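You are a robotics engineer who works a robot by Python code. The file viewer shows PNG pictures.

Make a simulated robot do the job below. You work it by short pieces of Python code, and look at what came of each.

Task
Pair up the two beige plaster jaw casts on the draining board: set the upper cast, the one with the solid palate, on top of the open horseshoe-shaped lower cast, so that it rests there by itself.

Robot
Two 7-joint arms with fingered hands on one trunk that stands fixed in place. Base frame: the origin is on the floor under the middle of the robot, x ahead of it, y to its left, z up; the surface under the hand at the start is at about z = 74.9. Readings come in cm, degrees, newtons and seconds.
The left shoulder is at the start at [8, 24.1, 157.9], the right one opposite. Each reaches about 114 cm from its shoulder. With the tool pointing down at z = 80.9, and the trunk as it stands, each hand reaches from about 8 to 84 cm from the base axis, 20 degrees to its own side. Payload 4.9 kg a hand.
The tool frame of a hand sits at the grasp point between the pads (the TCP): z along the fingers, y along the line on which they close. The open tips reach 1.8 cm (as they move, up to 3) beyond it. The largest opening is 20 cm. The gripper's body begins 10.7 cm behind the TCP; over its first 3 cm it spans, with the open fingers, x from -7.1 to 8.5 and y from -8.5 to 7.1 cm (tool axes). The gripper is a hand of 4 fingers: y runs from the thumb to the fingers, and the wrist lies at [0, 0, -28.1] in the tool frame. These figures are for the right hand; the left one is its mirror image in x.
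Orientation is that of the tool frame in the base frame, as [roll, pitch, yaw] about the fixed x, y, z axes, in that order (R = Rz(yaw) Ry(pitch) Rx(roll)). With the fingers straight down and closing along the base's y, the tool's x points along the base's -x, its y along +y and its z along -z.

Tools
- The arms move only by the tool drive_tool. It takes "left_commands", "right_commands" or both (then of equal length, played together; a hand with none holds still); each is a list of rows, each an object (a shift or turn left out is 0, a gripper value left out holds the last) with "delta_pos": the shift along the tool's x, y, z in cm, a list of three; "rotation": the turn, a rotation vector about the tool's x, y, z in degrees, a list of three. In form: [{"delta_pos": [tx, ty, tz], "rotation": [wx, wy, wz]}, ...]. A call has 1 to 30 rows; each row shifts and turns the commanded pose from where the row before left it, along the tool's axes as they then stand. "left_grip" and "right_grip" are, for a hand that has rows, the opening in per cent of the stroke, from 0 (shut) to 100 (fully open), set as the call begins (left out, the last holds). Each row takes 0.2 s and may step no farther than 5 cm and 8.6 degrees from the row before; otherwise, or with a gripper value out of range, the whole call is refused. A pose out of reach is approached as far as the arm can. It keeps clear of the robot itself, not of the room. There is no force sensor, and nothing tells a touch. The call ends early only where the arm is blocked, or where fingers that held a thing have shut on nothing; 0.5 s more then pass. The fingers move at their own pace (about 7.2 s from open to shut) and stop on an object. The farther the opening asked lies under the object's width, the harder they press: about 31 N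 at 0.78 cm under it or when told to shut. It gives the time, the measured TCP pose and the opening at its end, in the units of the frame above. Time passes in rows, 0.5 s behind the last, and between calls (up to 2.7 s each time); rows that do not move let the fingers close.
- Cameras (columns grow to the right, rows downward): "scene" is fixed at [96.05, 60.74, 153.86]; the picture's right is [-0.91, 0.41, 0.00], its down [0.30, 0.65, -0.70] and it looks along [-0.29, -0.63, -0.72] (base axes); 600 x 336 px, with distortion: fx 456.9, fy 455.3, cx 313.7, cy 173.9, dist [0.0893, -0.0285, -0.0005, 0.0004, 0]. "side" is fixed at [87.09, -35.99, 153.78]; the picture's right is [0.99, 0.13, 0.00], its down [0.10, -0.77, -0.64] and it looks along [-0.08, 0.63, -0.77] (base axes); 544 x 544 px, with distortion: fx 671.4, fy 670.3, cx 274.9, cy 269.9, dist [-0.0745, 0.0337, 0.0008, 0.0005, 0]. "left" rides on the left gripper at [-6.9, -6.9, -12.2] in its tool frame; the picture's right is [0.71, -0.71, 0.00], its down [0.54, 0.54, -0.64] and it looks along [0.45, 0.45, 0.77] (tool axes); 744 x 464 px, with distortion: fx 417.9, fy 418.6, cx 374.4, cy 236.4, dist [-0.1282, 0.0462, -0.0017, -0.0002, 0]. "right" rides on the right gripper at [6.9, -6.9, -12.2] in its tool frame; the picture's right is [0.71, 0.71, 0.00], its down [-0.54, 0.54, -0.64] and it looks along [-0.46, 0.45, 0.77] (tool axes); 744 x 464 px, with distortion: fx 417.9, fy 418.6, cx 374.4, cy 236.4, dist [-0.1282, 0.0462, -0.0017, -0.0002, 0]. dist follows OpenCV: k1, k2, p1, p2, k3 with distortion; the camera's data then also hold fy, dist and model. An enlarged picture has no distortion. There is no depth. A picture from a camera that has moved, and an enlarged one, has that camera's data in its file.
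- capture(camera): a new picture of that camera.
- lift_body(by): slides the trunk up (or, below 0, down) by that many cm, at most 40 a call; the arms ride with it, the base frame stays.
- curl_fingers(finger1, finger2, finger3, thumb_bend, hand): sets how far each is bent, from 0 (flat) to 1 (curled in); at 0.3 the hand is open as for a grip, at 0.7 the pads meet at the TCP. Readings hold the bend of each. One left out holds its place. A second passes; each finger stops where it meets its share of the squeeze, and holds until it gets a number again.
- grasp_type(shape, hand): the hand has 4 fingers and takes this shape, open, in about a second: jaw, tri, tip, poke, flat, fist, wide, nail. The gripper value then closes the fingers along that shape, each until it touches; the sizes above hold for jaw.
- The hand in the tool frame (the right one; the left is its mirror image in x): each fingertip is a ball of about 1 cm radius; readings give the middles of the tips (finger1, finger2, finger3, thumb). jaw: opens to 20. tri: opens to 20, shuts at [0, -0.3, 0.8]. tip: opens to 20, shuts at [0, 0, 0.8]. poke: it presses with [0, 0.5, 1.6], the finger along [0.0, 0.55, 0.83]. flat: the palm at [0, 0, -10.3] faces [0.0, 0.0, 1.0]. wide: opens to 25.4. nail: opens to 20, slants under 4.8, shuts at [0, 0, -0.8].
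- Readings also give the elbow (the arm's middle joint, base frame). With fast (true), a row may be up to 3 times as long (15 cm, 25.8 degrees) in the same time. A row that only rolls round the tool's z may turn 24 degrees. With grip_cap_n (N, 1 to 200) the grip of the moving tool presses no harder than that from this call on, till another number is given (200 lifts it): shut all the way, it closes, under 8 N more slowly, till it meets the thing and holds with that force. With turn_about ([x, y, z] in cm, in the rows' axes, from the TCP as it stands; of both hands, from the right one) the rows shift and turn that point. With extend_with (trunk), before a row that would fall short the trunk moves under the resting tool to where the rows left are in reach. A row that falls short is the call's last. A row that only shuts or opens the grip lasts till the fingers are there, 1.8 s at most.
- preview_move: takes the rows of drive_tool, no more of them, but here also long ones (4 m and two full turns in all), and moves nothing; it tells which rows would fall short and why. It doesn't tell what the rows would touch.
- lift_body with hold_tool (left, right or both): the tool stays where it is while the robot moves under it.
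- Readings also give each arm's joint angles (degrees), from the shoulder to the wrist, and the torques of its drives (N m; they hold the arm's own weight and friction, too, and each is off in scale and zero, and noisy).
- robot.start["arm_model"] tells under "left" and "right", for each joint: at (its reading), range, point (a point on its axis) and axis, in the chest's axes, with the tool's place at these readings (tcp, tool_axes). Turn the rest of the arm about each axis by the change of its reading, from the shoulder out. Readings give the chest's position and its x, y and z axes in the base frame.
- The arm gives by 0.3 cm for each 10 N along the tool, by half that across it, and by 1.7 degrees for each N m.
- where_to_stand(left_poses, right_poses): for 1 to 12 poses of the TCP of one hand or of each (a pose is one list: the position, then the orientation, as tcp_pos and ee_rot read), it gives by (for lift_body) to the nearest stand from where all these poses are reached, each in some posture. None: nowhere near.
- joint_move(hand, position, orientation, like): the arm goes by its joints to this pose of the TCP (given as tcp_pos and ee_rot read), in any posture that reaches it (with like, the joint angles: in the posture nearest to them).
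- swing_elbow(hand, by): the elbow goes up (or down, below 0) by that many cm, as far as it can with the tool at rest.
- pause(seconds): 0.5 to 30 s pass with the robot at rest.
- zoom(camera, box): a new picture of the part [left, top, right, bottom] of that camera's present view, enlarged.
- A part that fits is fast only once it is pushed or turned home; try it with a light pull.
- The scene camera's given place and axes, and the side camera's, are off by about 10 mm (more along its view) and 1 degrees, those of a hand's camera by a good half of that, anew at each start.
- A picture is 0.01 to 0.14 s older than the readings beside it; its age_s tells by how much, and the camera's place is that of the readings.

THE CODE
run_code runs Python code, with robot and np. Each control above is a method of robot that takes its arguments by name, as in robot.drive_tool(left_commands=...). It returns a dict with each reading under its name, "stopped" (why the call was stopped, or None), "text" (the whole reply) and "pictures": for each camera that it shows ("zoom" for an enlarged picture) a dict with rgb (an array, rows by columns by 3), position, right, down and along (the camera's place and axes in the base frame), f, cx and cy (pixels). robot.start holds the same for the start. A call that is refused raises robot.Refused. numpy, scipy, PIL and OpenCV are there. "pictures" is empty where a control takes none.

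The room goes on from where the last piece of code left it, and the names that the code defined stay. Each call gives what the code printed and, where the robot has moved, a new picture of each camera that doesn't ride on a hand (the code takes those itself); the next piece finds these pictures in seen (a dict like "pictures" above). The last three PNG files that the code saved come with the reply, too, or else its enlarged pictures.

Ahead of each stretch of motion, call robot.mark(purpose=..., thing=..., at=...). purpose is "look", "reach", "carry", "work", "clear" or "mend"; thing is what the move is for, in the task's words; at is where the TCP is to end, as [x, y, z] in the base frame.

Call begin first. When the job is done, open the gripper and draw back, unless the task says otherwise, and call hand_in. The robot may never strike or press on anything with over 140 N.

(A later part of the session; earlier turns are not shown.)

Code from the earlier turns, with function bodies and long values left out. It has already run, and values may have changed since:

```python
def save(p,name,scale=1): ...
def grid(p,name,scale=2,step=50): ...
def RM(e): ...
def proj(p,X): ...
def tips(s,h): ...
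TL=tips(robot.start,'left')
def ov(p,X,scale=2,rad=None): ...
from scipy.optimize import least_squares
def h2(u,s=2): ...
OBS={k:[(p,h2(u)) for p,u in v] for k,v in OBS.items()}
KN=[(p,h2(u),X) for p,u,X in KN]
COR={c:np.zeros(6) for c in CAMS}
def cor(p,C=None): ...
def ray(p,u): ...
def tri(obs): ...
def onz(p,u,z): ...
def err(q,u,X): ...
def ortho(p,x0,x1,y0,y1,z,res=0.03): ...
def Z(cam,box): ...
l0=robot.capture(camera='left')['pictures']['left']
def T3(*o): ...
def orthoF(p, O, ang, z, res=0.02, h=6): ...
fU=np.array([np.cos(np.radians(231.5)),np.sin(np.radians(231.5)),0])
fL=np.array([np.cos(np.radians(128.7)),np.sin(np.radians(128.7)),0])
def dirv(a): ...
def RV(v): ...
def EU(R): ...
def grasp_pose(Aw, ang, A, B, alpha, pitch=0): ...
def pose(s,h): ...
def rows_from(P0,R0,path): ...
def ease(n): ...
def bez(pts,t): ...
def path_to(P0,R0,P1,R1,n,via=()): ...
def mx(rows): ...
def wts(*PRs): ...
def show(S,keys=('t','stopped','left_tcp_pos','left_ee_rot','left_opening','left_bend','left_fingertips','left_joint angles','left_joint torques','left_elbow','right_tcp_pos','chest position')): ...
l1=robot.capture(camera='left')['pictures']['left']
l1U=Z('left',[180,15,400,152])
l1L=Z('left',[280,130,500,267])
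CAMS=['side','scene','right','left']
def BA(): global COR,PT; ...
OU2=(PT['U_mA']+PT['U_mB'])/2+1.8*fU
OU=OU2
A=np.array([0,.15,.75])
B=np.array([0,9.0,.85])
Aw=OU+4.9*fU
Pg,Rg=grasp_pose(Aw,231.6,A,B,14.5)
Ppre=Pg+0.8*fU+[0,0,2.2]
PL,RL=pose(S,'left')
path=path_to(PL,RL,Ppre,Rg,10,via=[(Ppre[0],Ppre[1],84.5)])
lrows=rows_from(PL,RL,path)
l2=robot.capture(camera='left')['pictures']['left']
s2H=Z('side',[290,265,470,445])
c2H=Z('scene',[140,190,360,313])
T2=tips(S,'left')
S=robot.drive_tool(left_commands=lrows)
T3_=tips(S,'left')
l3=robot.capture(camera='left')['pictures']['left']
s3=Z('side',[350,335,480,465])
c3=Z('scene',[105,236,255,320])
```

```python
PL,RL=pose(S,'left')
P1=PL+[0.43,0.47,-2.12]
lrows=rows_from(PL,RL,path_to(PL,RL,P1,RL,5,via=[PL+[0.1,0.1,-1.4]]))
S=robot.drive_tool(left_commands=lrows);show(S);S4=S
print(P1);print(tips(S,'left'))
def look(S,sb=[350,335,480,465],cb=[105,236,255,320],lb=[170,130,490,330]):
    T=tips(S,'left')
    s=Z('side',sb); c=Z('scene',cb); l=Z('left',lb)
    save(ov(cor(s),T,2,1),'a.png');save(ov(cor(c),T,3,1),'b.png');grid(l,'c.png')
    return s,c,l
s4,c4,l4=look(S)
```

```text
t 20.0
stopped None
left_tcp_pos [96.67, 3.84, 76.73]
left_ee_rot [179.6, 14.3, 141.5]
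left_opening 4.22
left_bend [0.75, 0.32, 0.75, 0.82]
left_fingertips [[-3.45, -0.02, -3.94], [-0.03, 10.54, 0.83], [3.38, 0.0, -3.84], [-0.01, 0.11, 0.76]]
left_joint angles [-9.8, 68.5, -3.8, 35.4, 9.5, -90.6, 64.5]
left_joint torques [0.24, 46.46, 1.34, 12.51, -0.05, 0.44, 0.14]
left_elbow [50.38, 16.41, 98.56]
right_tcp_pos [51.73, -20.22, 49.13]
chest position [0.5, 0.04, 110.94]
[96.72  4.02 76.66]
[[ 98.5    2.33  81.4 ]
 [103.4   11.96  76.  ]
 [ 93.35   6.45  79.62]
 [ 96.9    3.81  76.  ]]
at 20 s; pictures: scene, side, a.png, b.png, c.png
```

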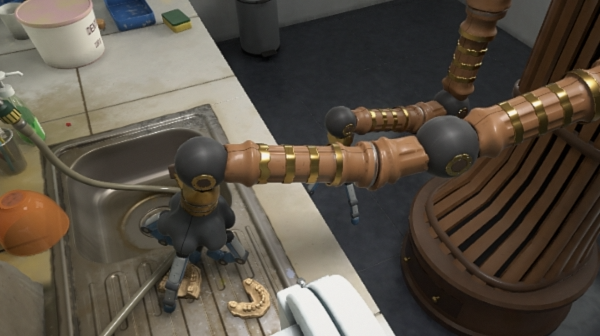

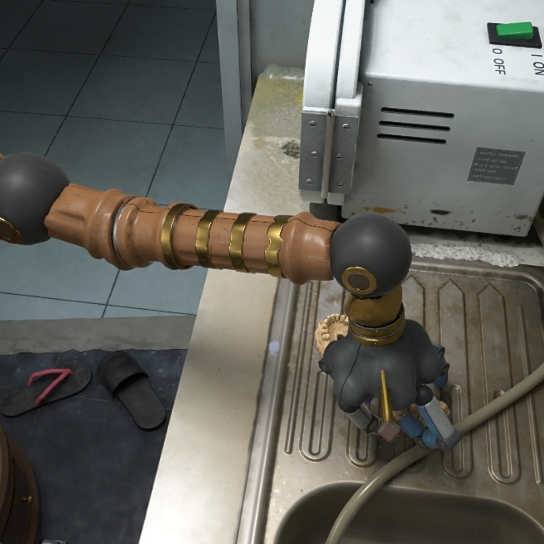

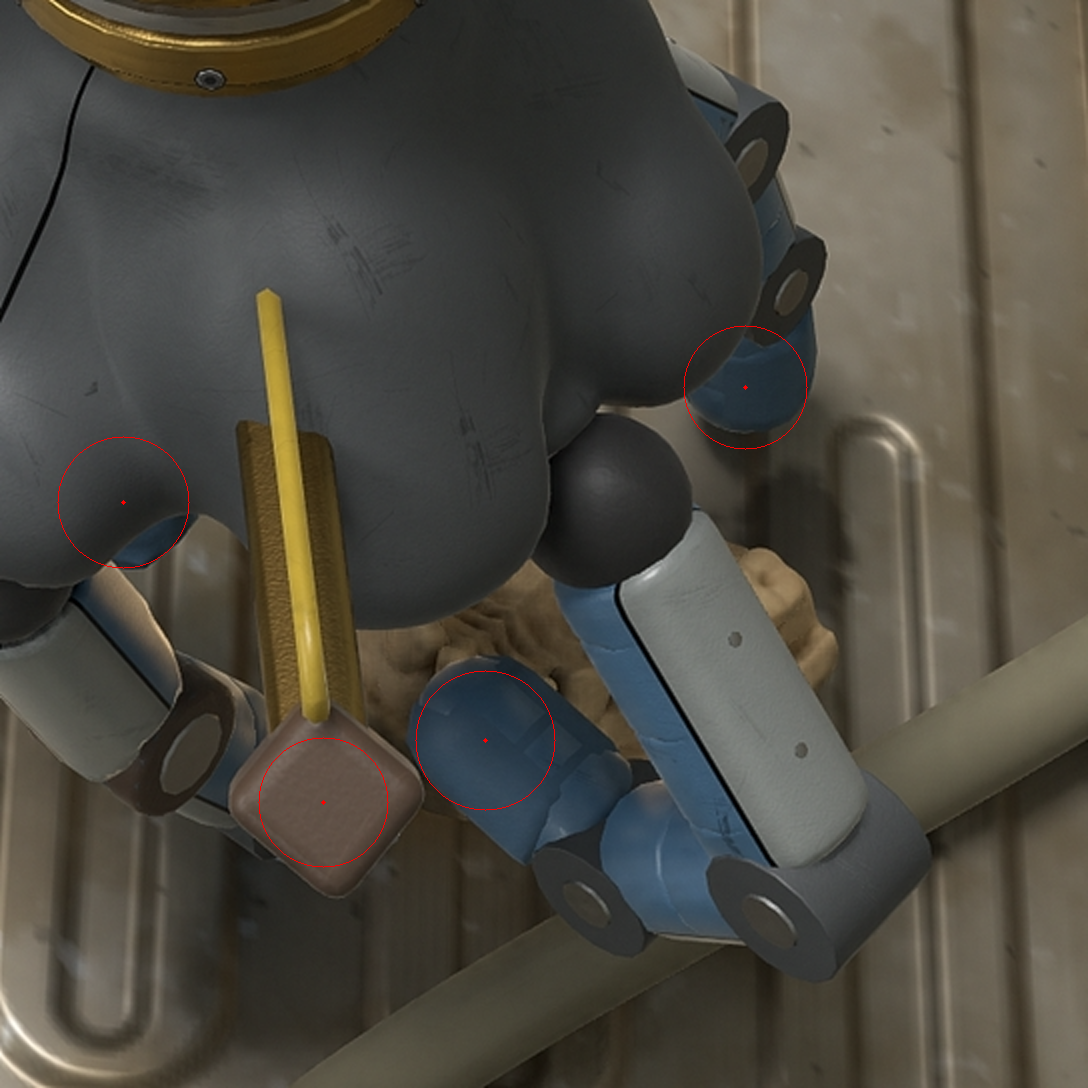

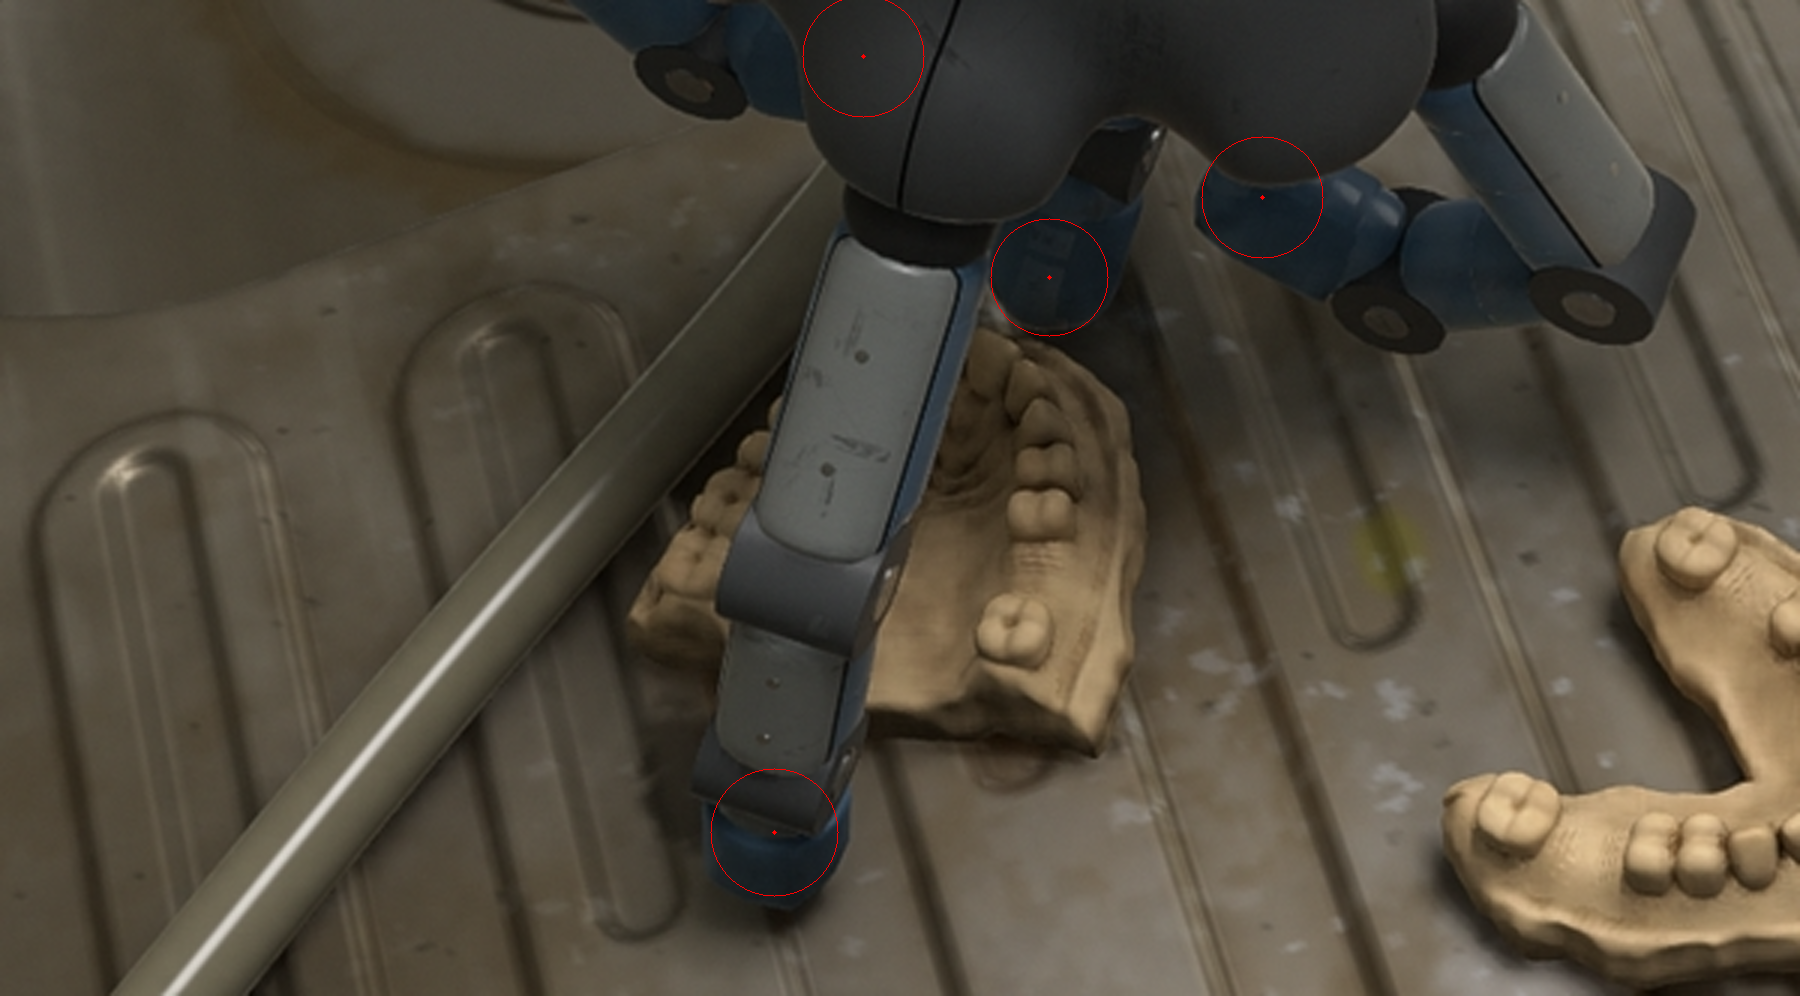

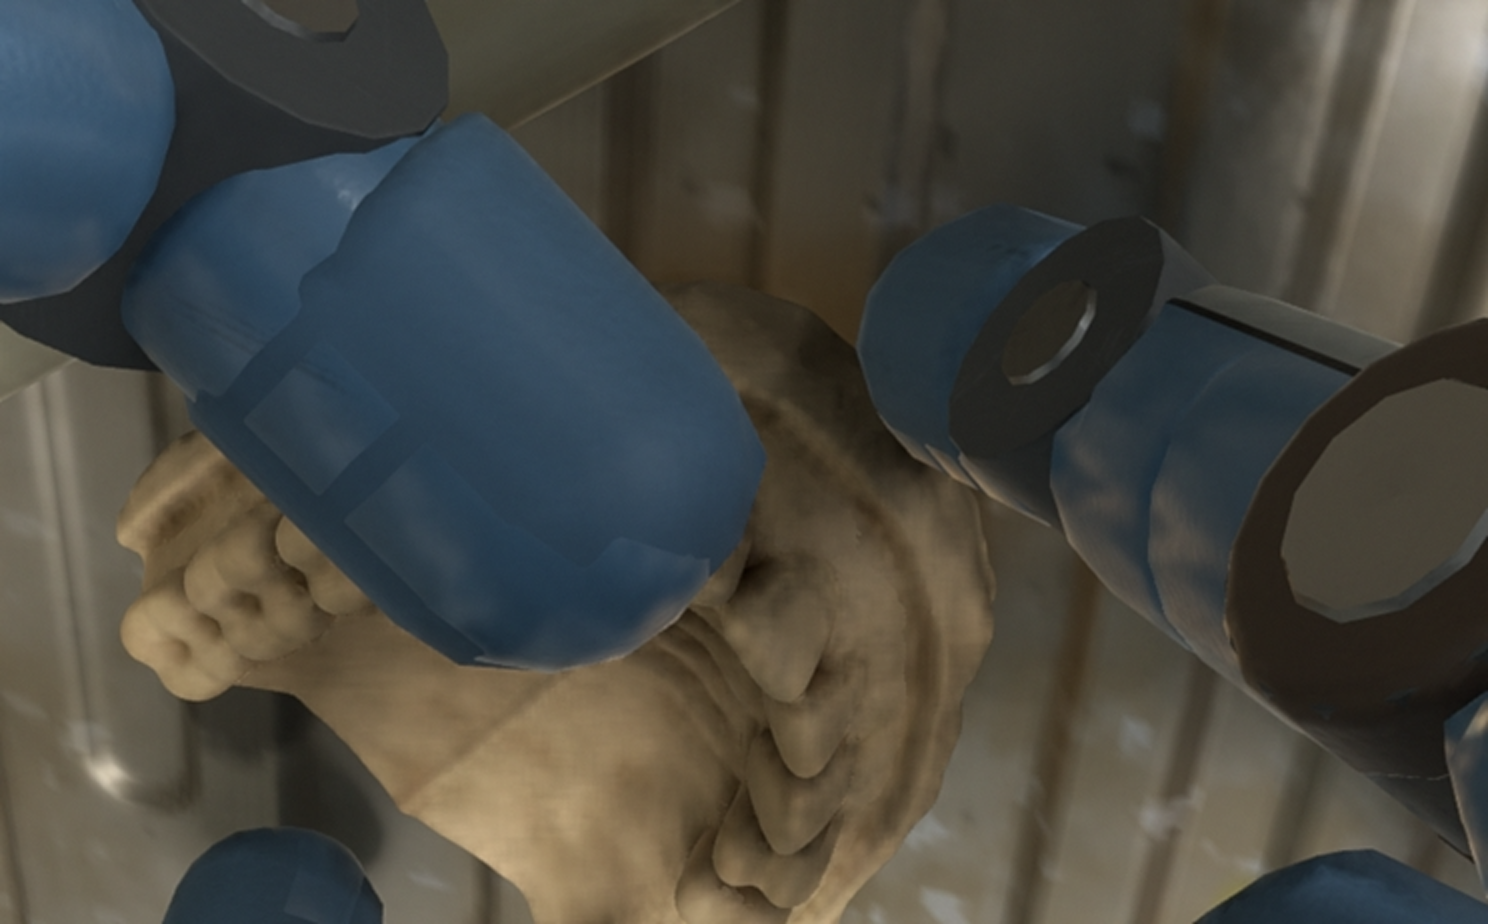

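```python
S=robot.curl_fingers(finger2=0.48,hand='left');show(S);S5=S
print(tips(S,'left'))
s5,c5,l5=look(S)
```

```text
t 21.1
stopped None
left_tcp_pos [96.76, 4.02, 76.7]
left_ee_rot [178.9, 14.3, 141.6]
left_opening 4.25
left_bend [0.75, 0.36, 0.75, 0.82]
left_fingertips [[-3.45, -0.02, -3.94], [-0.06, 9.29, 1.18], [3.38, 0.0, -3.84], [-0.01, 0.11, 0.76]]
left_joint angles [-9.9, 68.3, -4.1, 35.9, 9.2, -90.6, 64.7]
left_joint torques [-1.04, 44.98, 0.85, 12.86, 0.45, 0.03, 0.21]
left_elbow [50.48, 16.48, 98.53]
right_tcp_pos [51.75, -20.21, 49.12]
chest position [0.5, 0.05, 110.93]
[[ 98.56   2.47  81.37]
 [102.78  11.13  75.74]
 [ 93.4    6.59  79.59]
 [ 96.99   4.    75.97]]
at 21 s; pictures: scene, side, a.png, b.png, c.png
```

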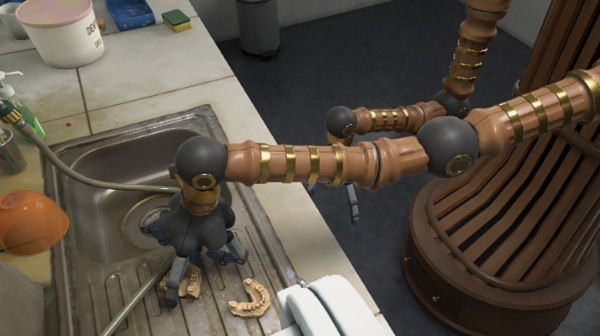

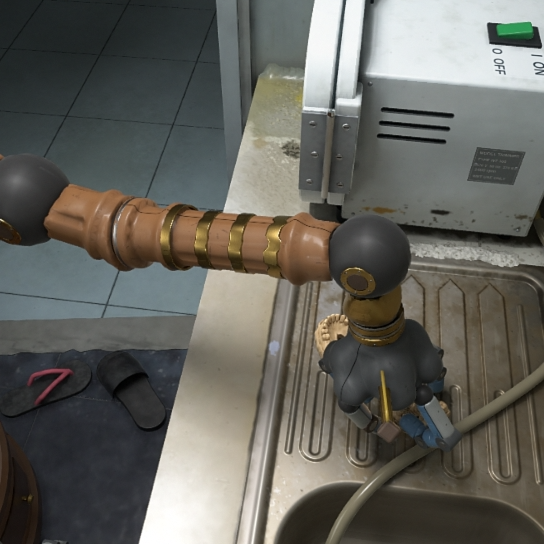

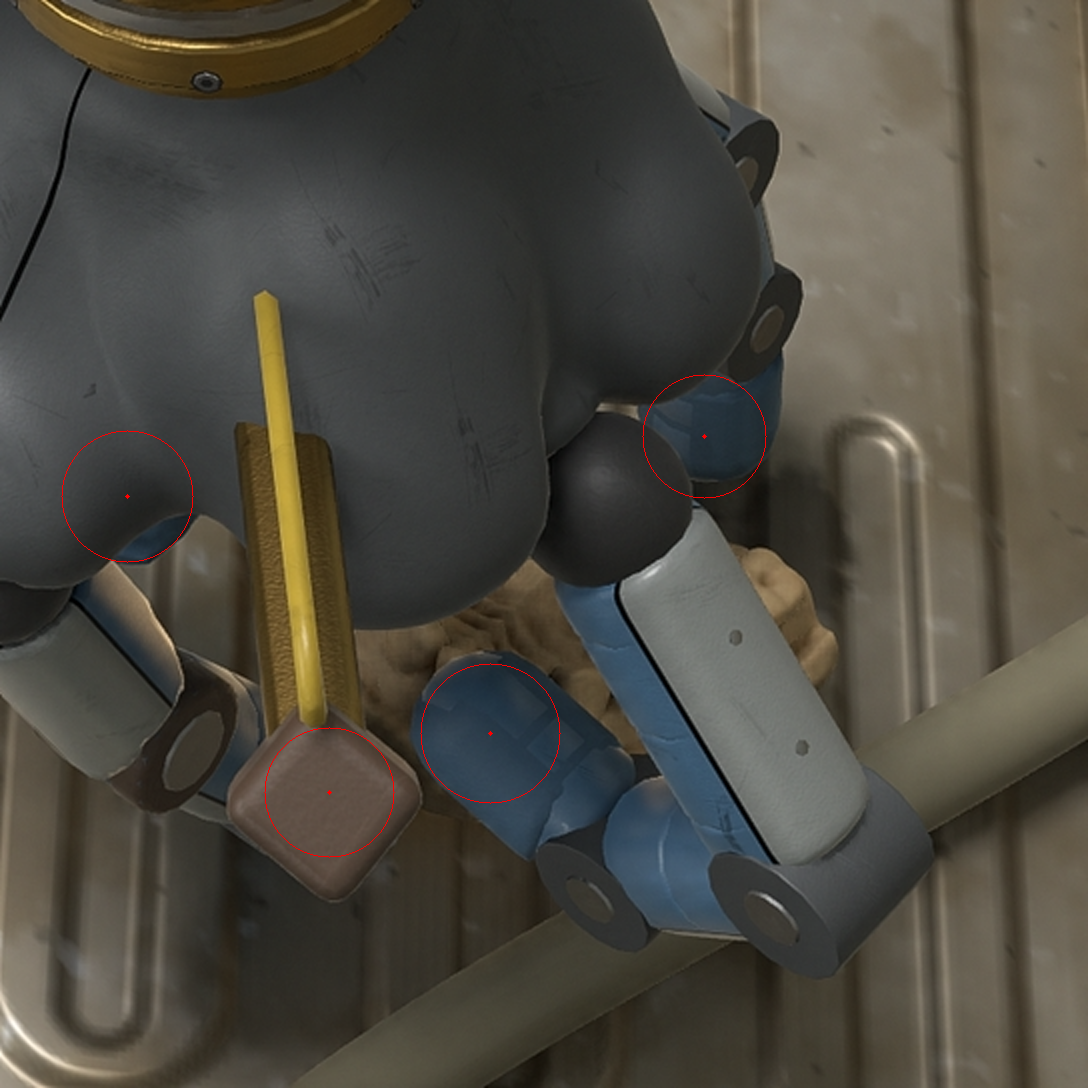

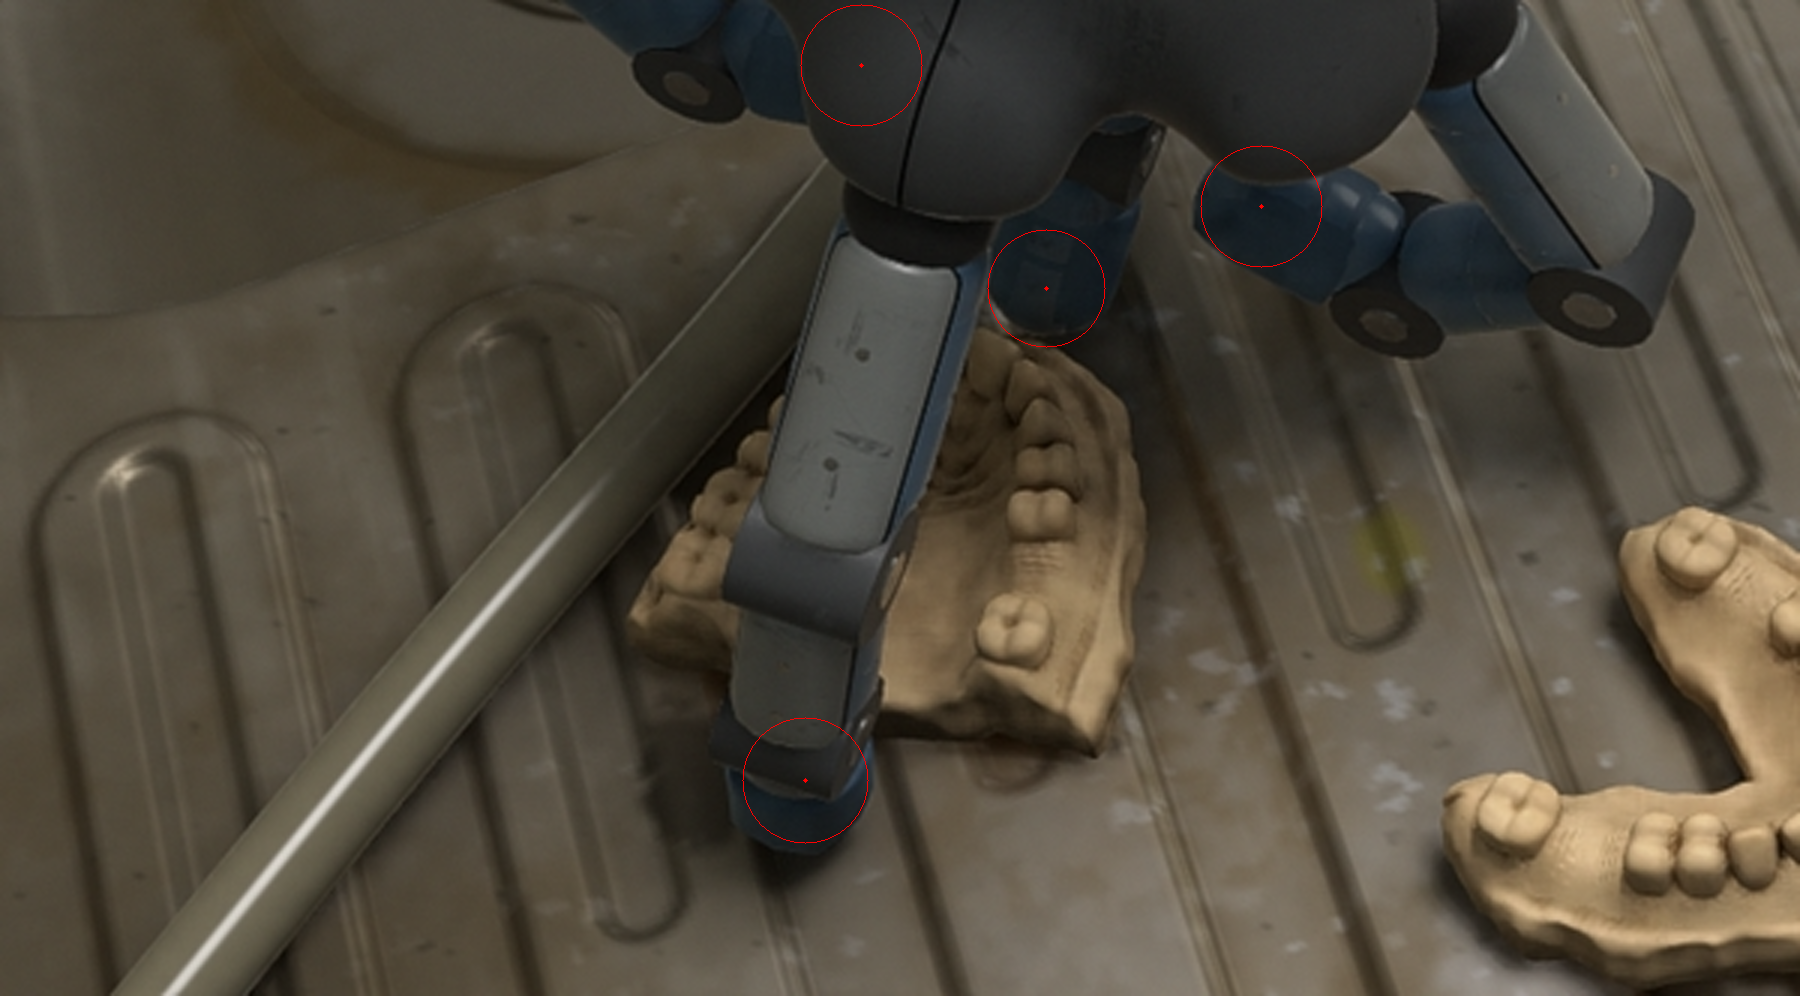

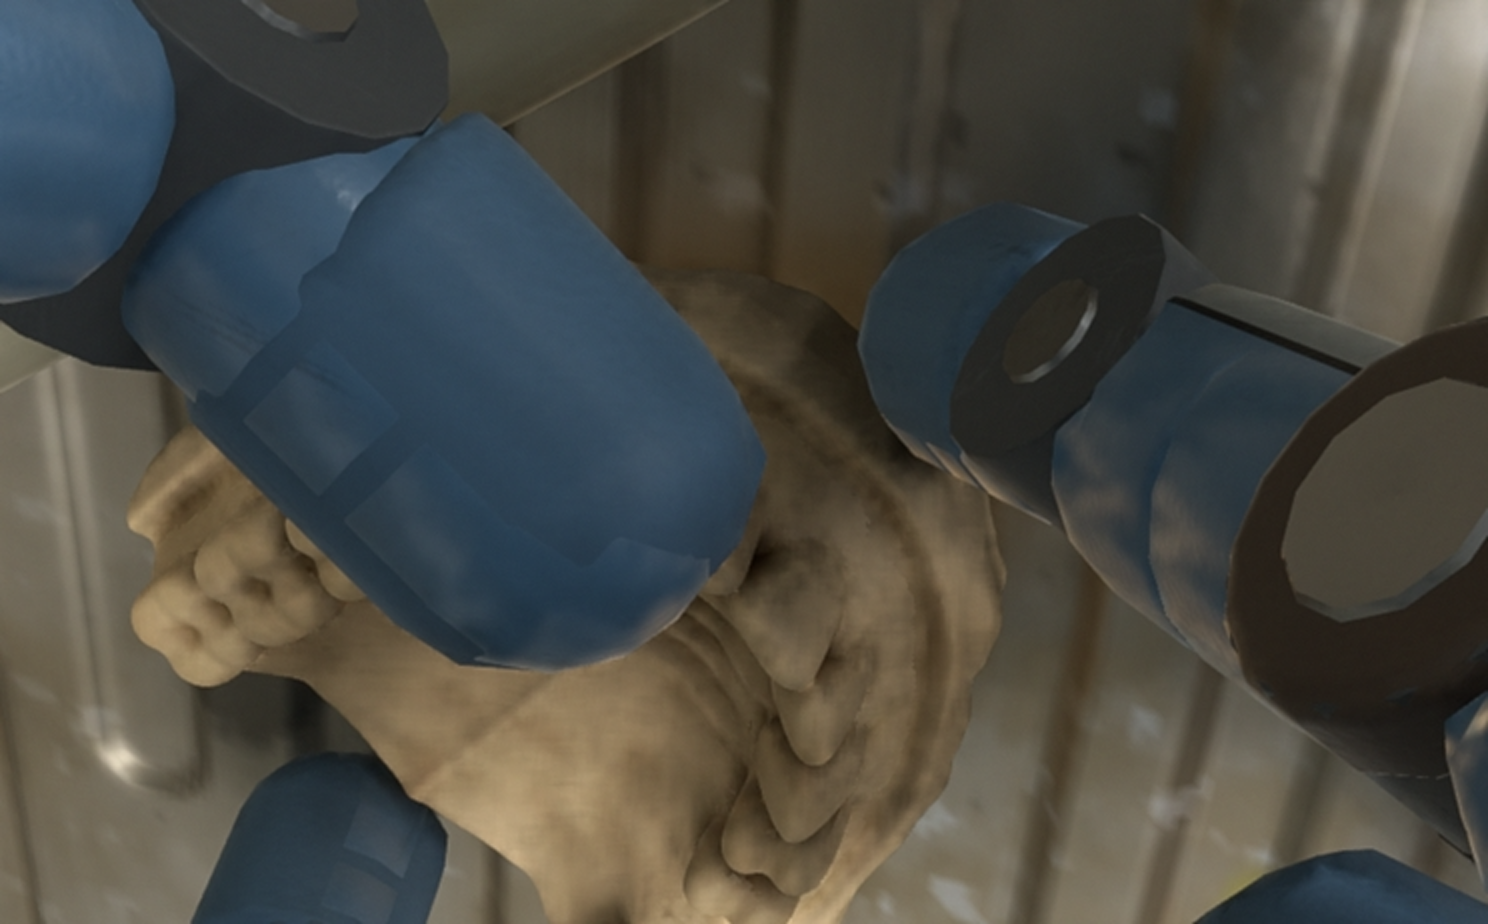

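```python
z=robot.capture(camera='left');print(z['text'],z.keys())
s5b,c5b,l5b=look(S)
```

```text
taken dict_keys(['stopped', 'text', 'taken', 'pictures'])
at 21 s; pictures: a.png, b.png, c.png
```

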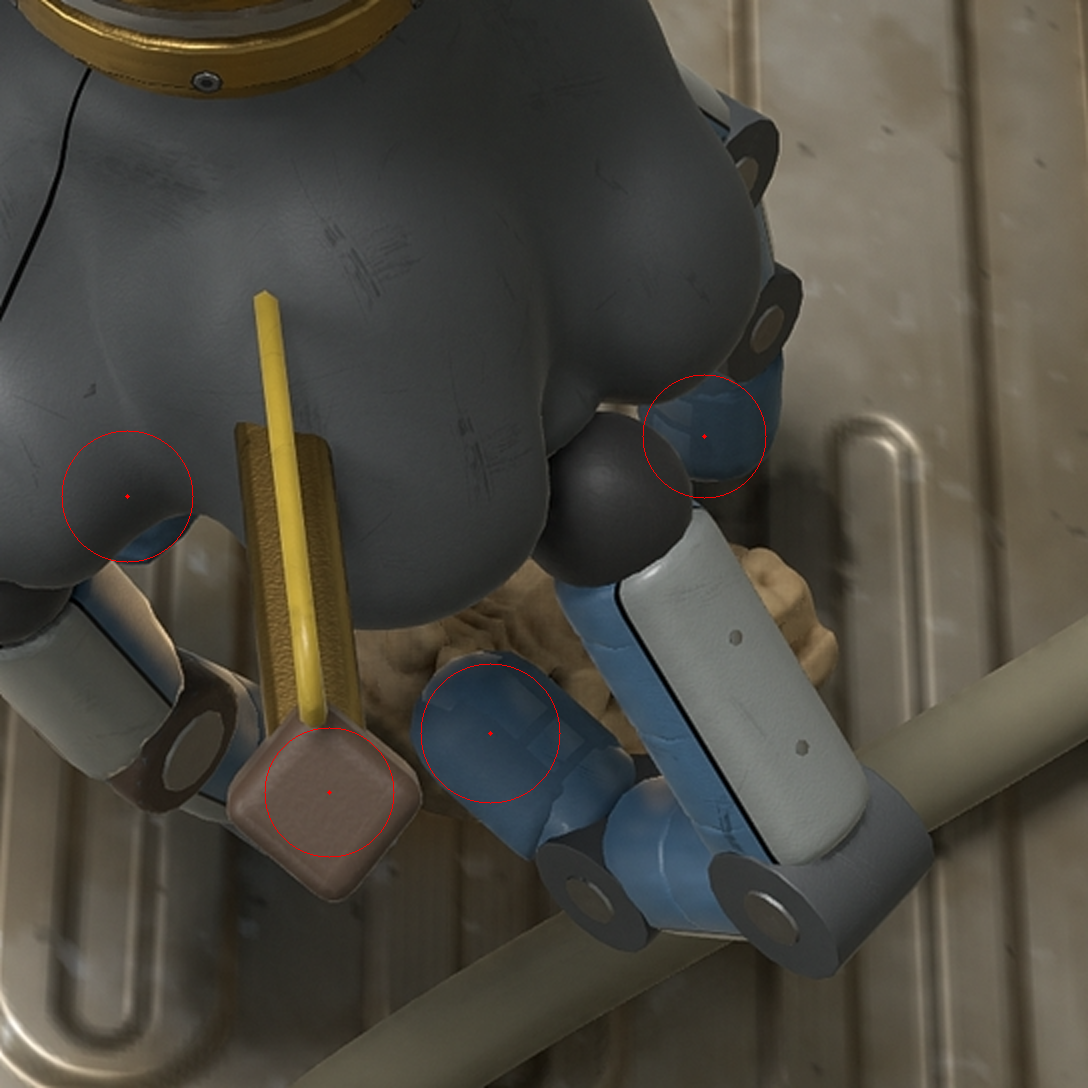

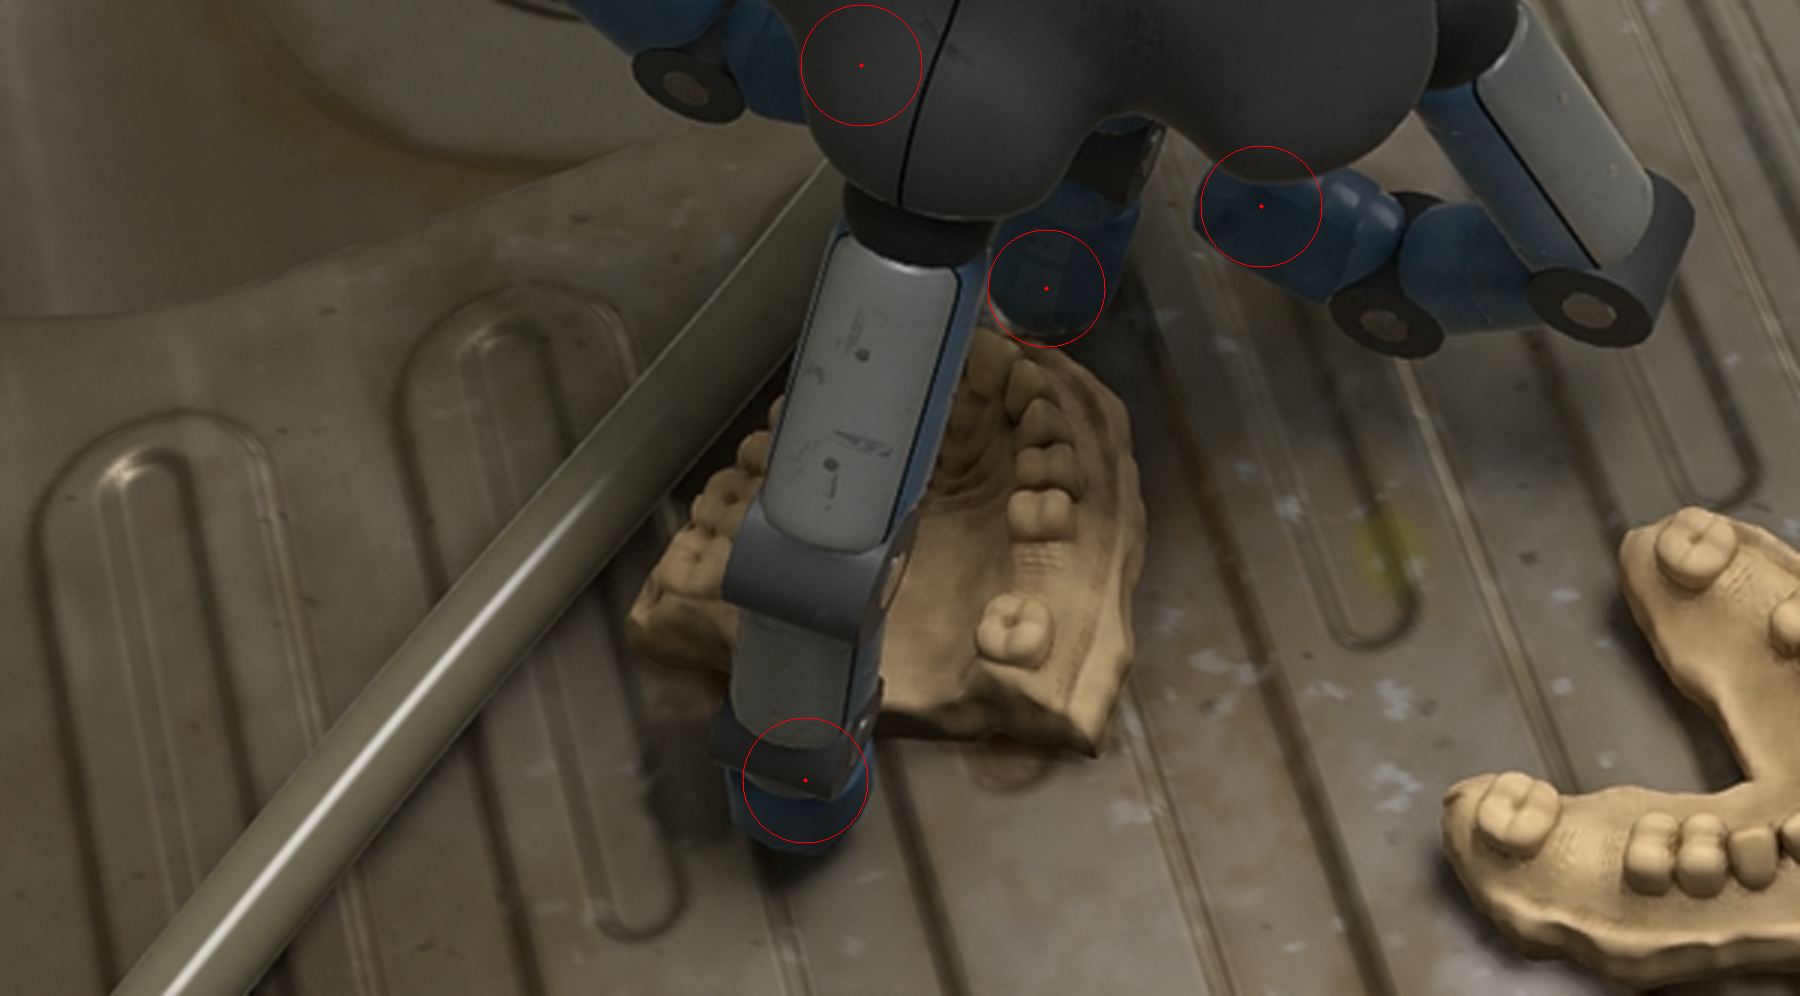

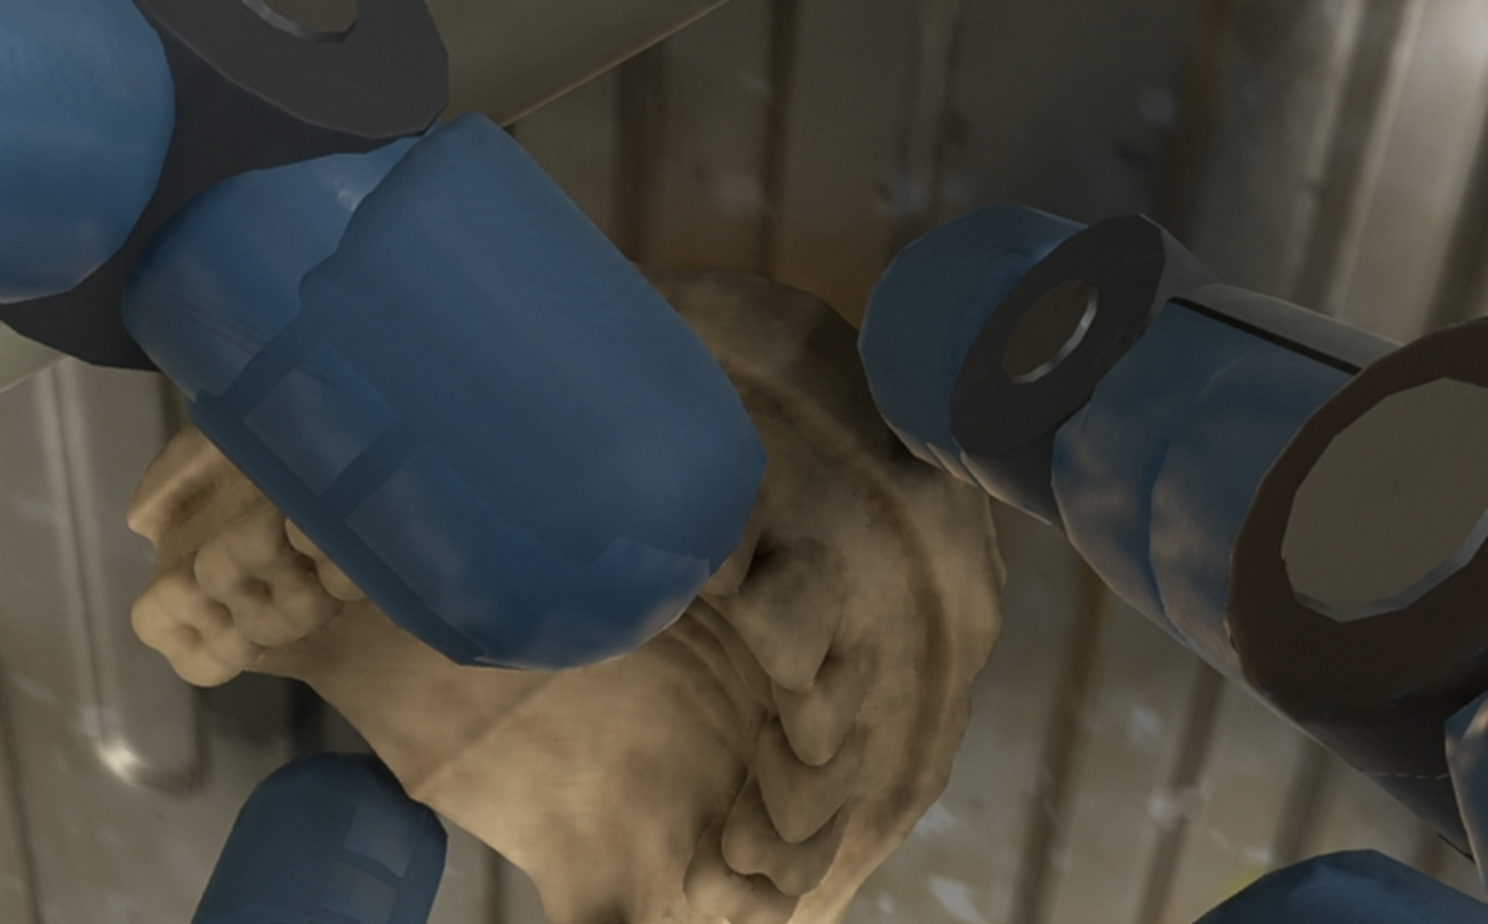

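```python
S=robot.pause(seconds=0.7);show(S);S6=S
print(tips(S,'left'))
s6,c6,l6=look(S)
```

```text
t 21.8
stopped None
left_tcp_pos [96.76, 4.01, 76.7]
left_ee_rot [178.9, 14.3, 141.6]
left_opening 4.25
left_bend [0.75, 0.36, 0.75, 0.82]
left_fingertips [[-3.45, -0.02, -3.94], [-0.06, 9.29, 1.18], [3.38, 0.0, -3.84], [-0.01, 0.11, 0.76]]
left_joint angles [-9.9, 68.3, -4.1, 35.9, 9.2, -90.6, 64.7]
left_joint torques [-0.88, 44.29, 0.93, 12.39, 0.47, 0.06, 0.17]
left_elbow [50.48, 16.48, 98.53]
right_tcp_pos [51.74, -20.22, 49.12]
chest position [0.5, 0.05, 110.93]
[[ 98.56   2.46  81.37]
 [102.78  11.12  75.74]
 [ 93.4    6.58  79.59]
 [ 96.99   3.99  75.97]]
at 22 s; pictures: scene, side, a.png, b.png, c.png
```

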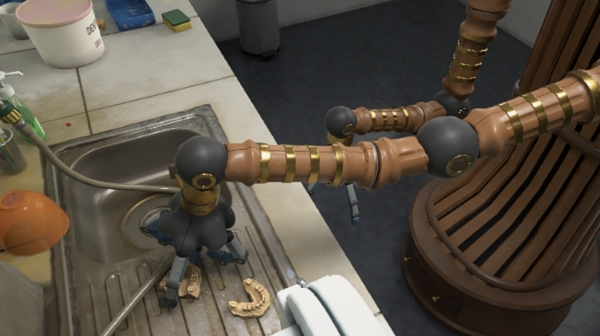

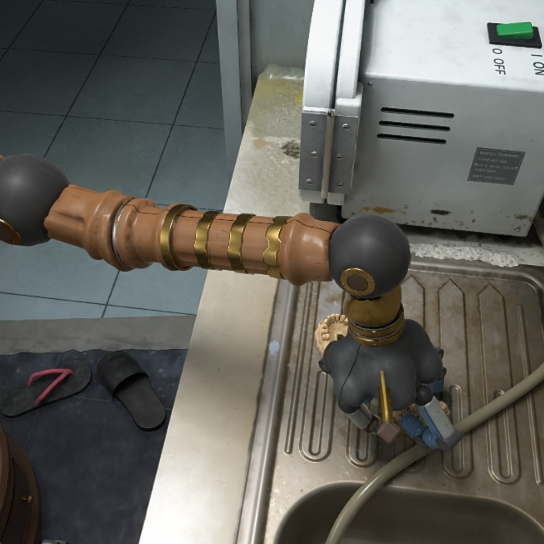

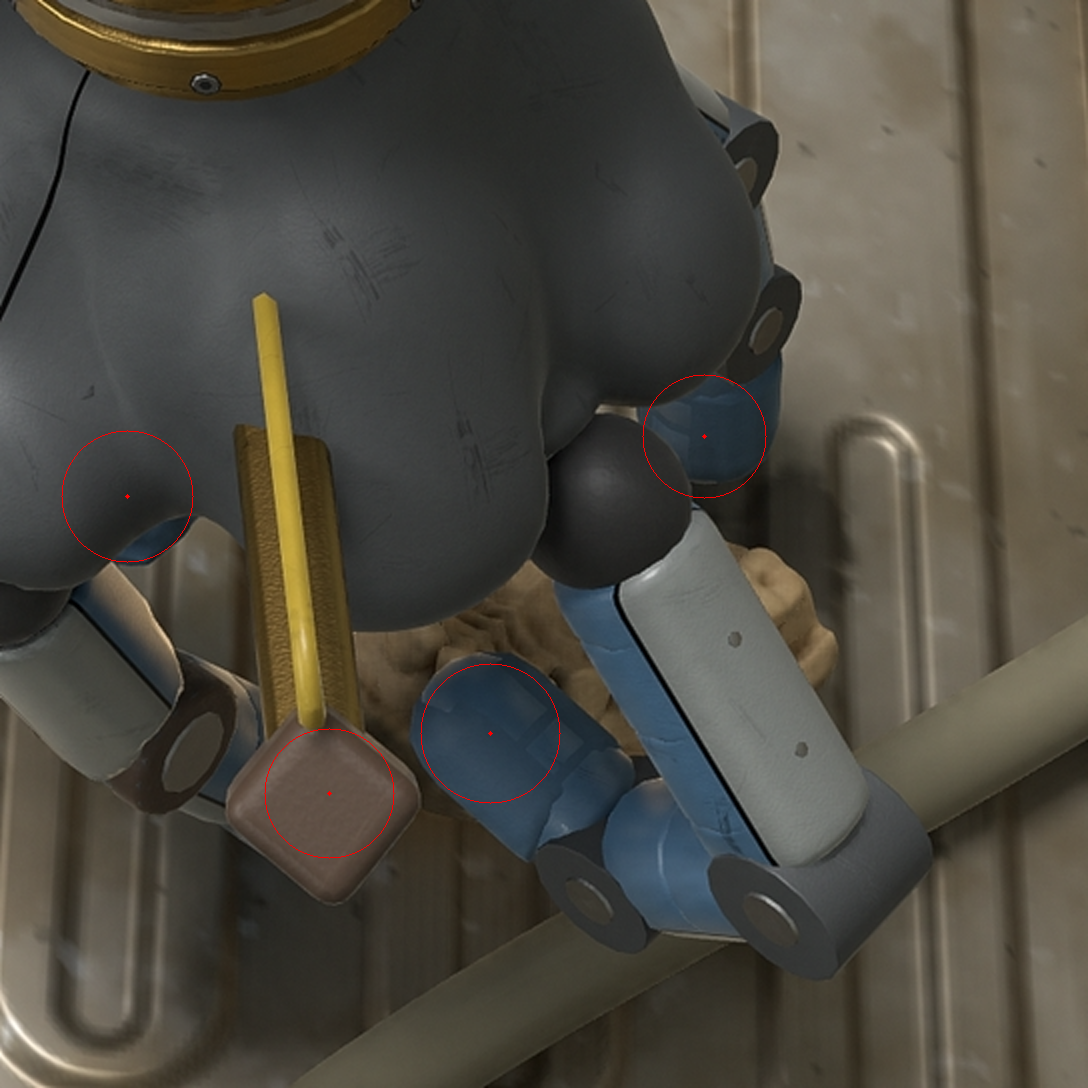

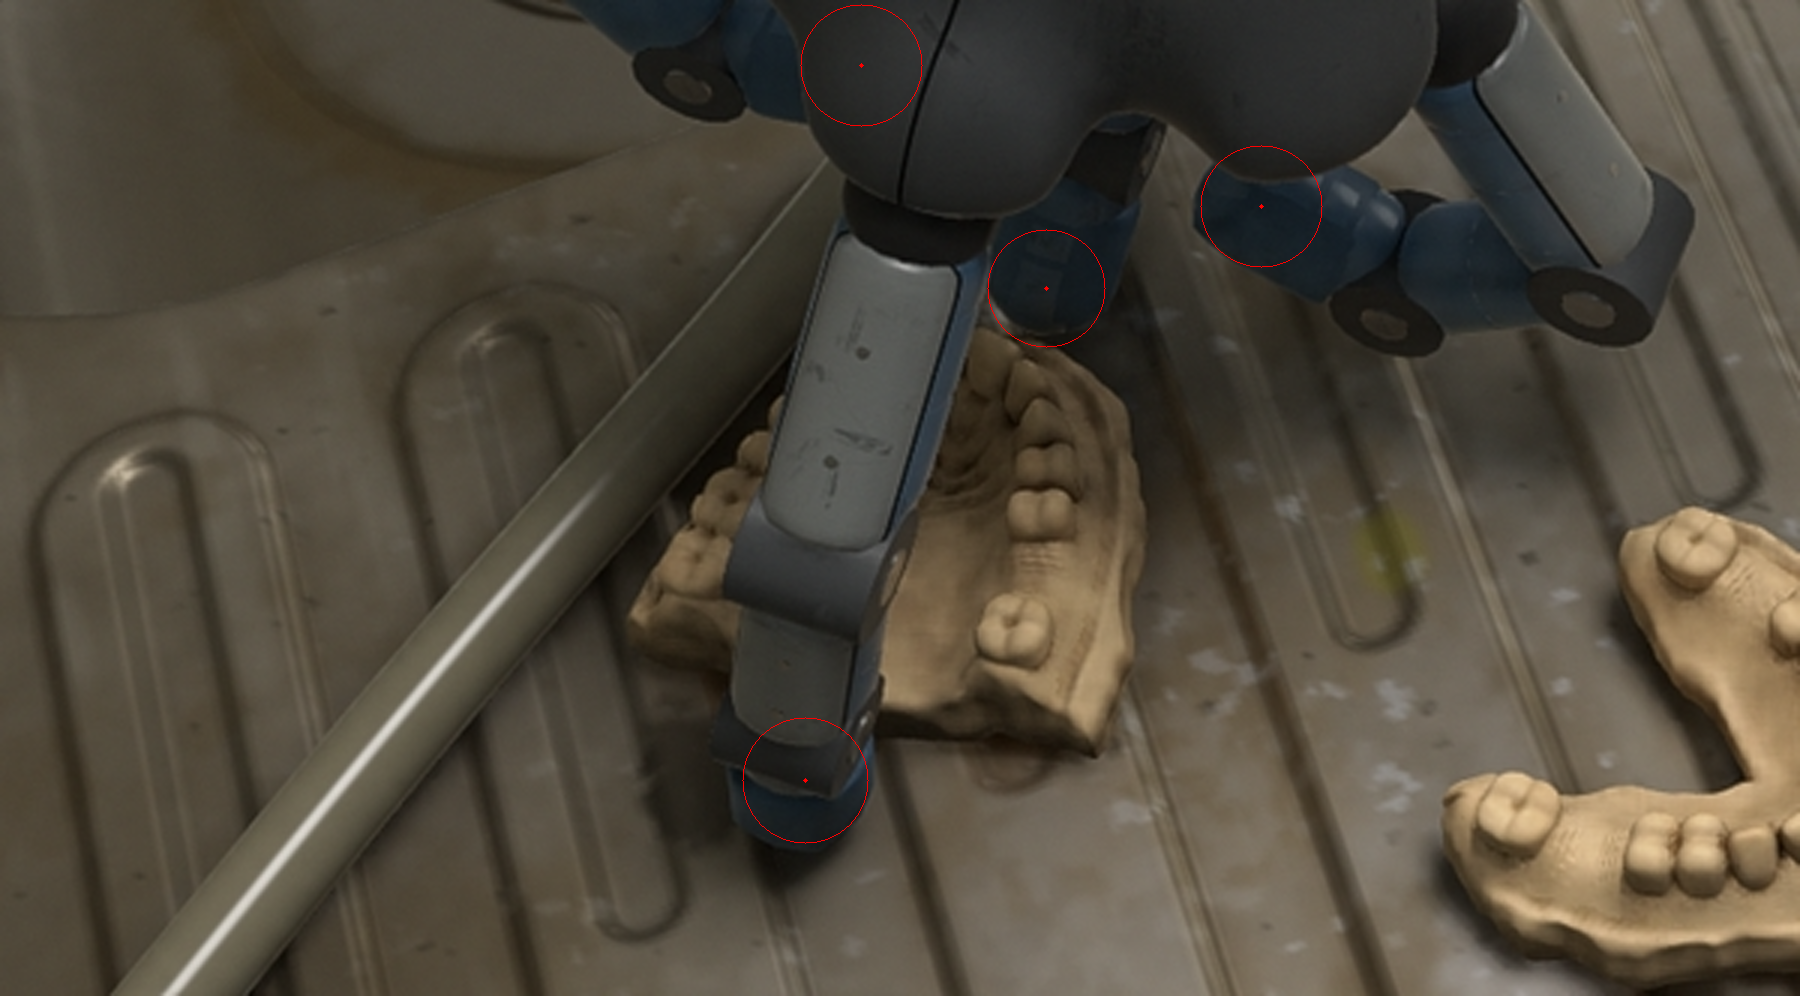

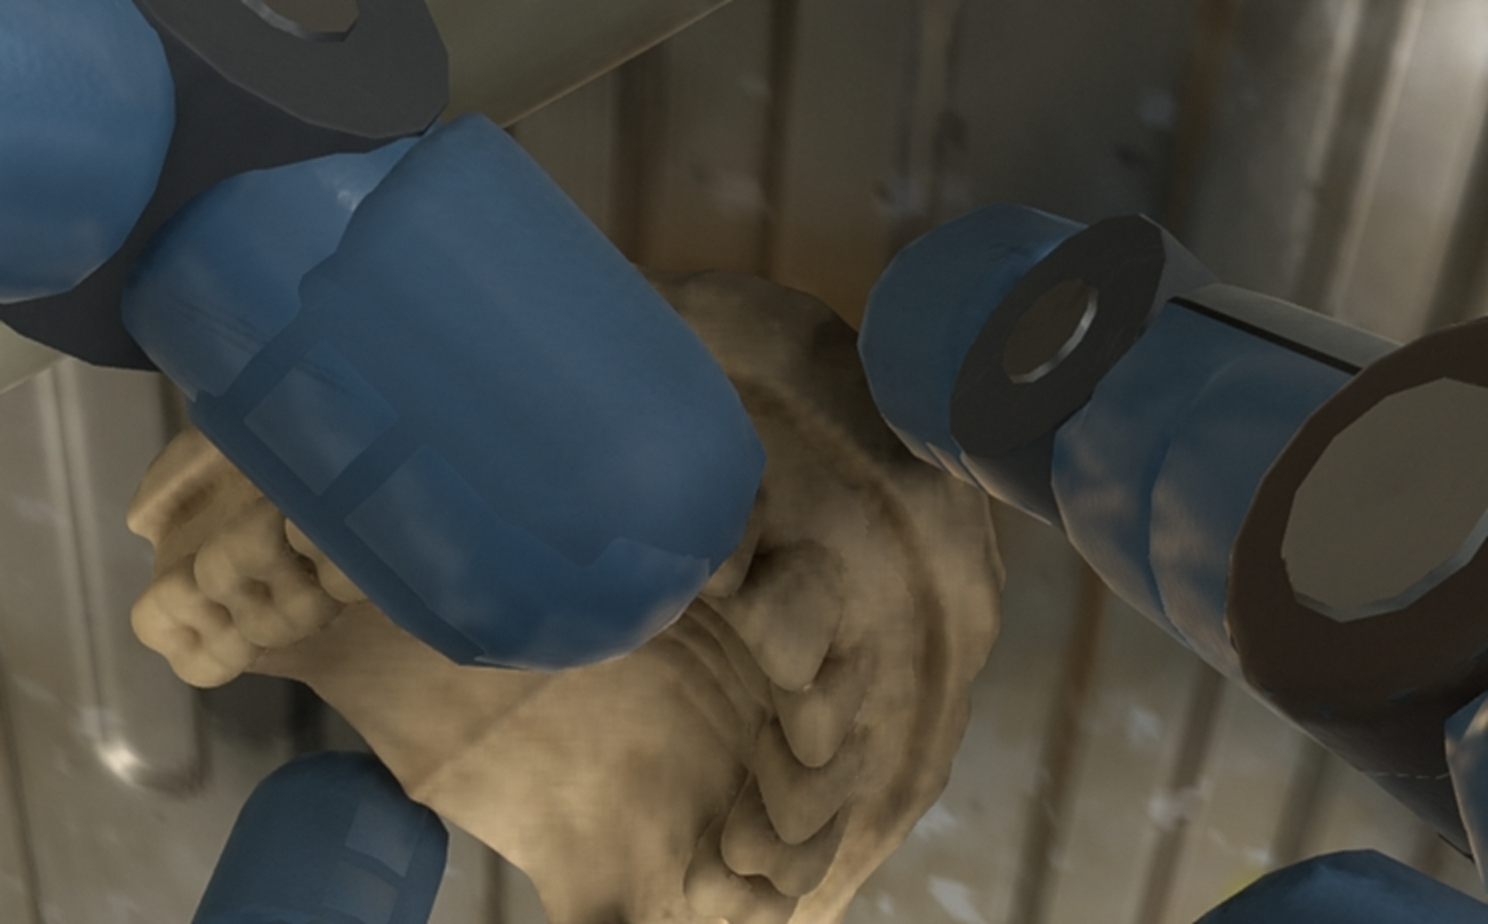

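```python
S=robot.drive_tool(left_commands=[{'rotation':[-1.1,0,0]},{'rotation':[-1.1,0,0]}],grip_cap_n=18);show(S)
if S['left_fingertips'][1][1]>9.15:
    S=robot.curl_fingers(finger2=0.48,hand='left');show(S)
S7=S
print(tips(S,'left'))
s7,c7,l7=look(S)
```

```text
t 22.7
stopped None
left_tcp_pos [96.75, 4.0, 76.71]
left_ee_rot [177.1, 14.2, 141.8]
left_opening 4.29
left_bend [0.75, 0.38, 0.75, 0.8]
left_fingertips [[-3.45, -0.02, -3.94], [-0.03, 8.88, 1.14], [3.38, 0.0, -3.84], [-0.01, 0.11, 0.76]]
left_joint angles [-10.1, 67.2, -4.9, 38.3, 8.0, -91.0, 65.8]
left_joint torques [-0.48, 46.36, 1.42, 13.27, 0.11, 0.53, 0.15]
left_elbow [49.88, 16.54, 97.47]
right_tcp_pos [51.74, -20.21, 49.13]
chest position [0.49, 0.04, 110.94]
[[ 98.48   2.36  81.37]
 [102.43  10.89  76.05]
 [ 93.32   6.46  79.6 ]
 [ 96.99   4.    75.98]]
at 23 s; pictures: scene, side, a.png, b.png, c.png
```

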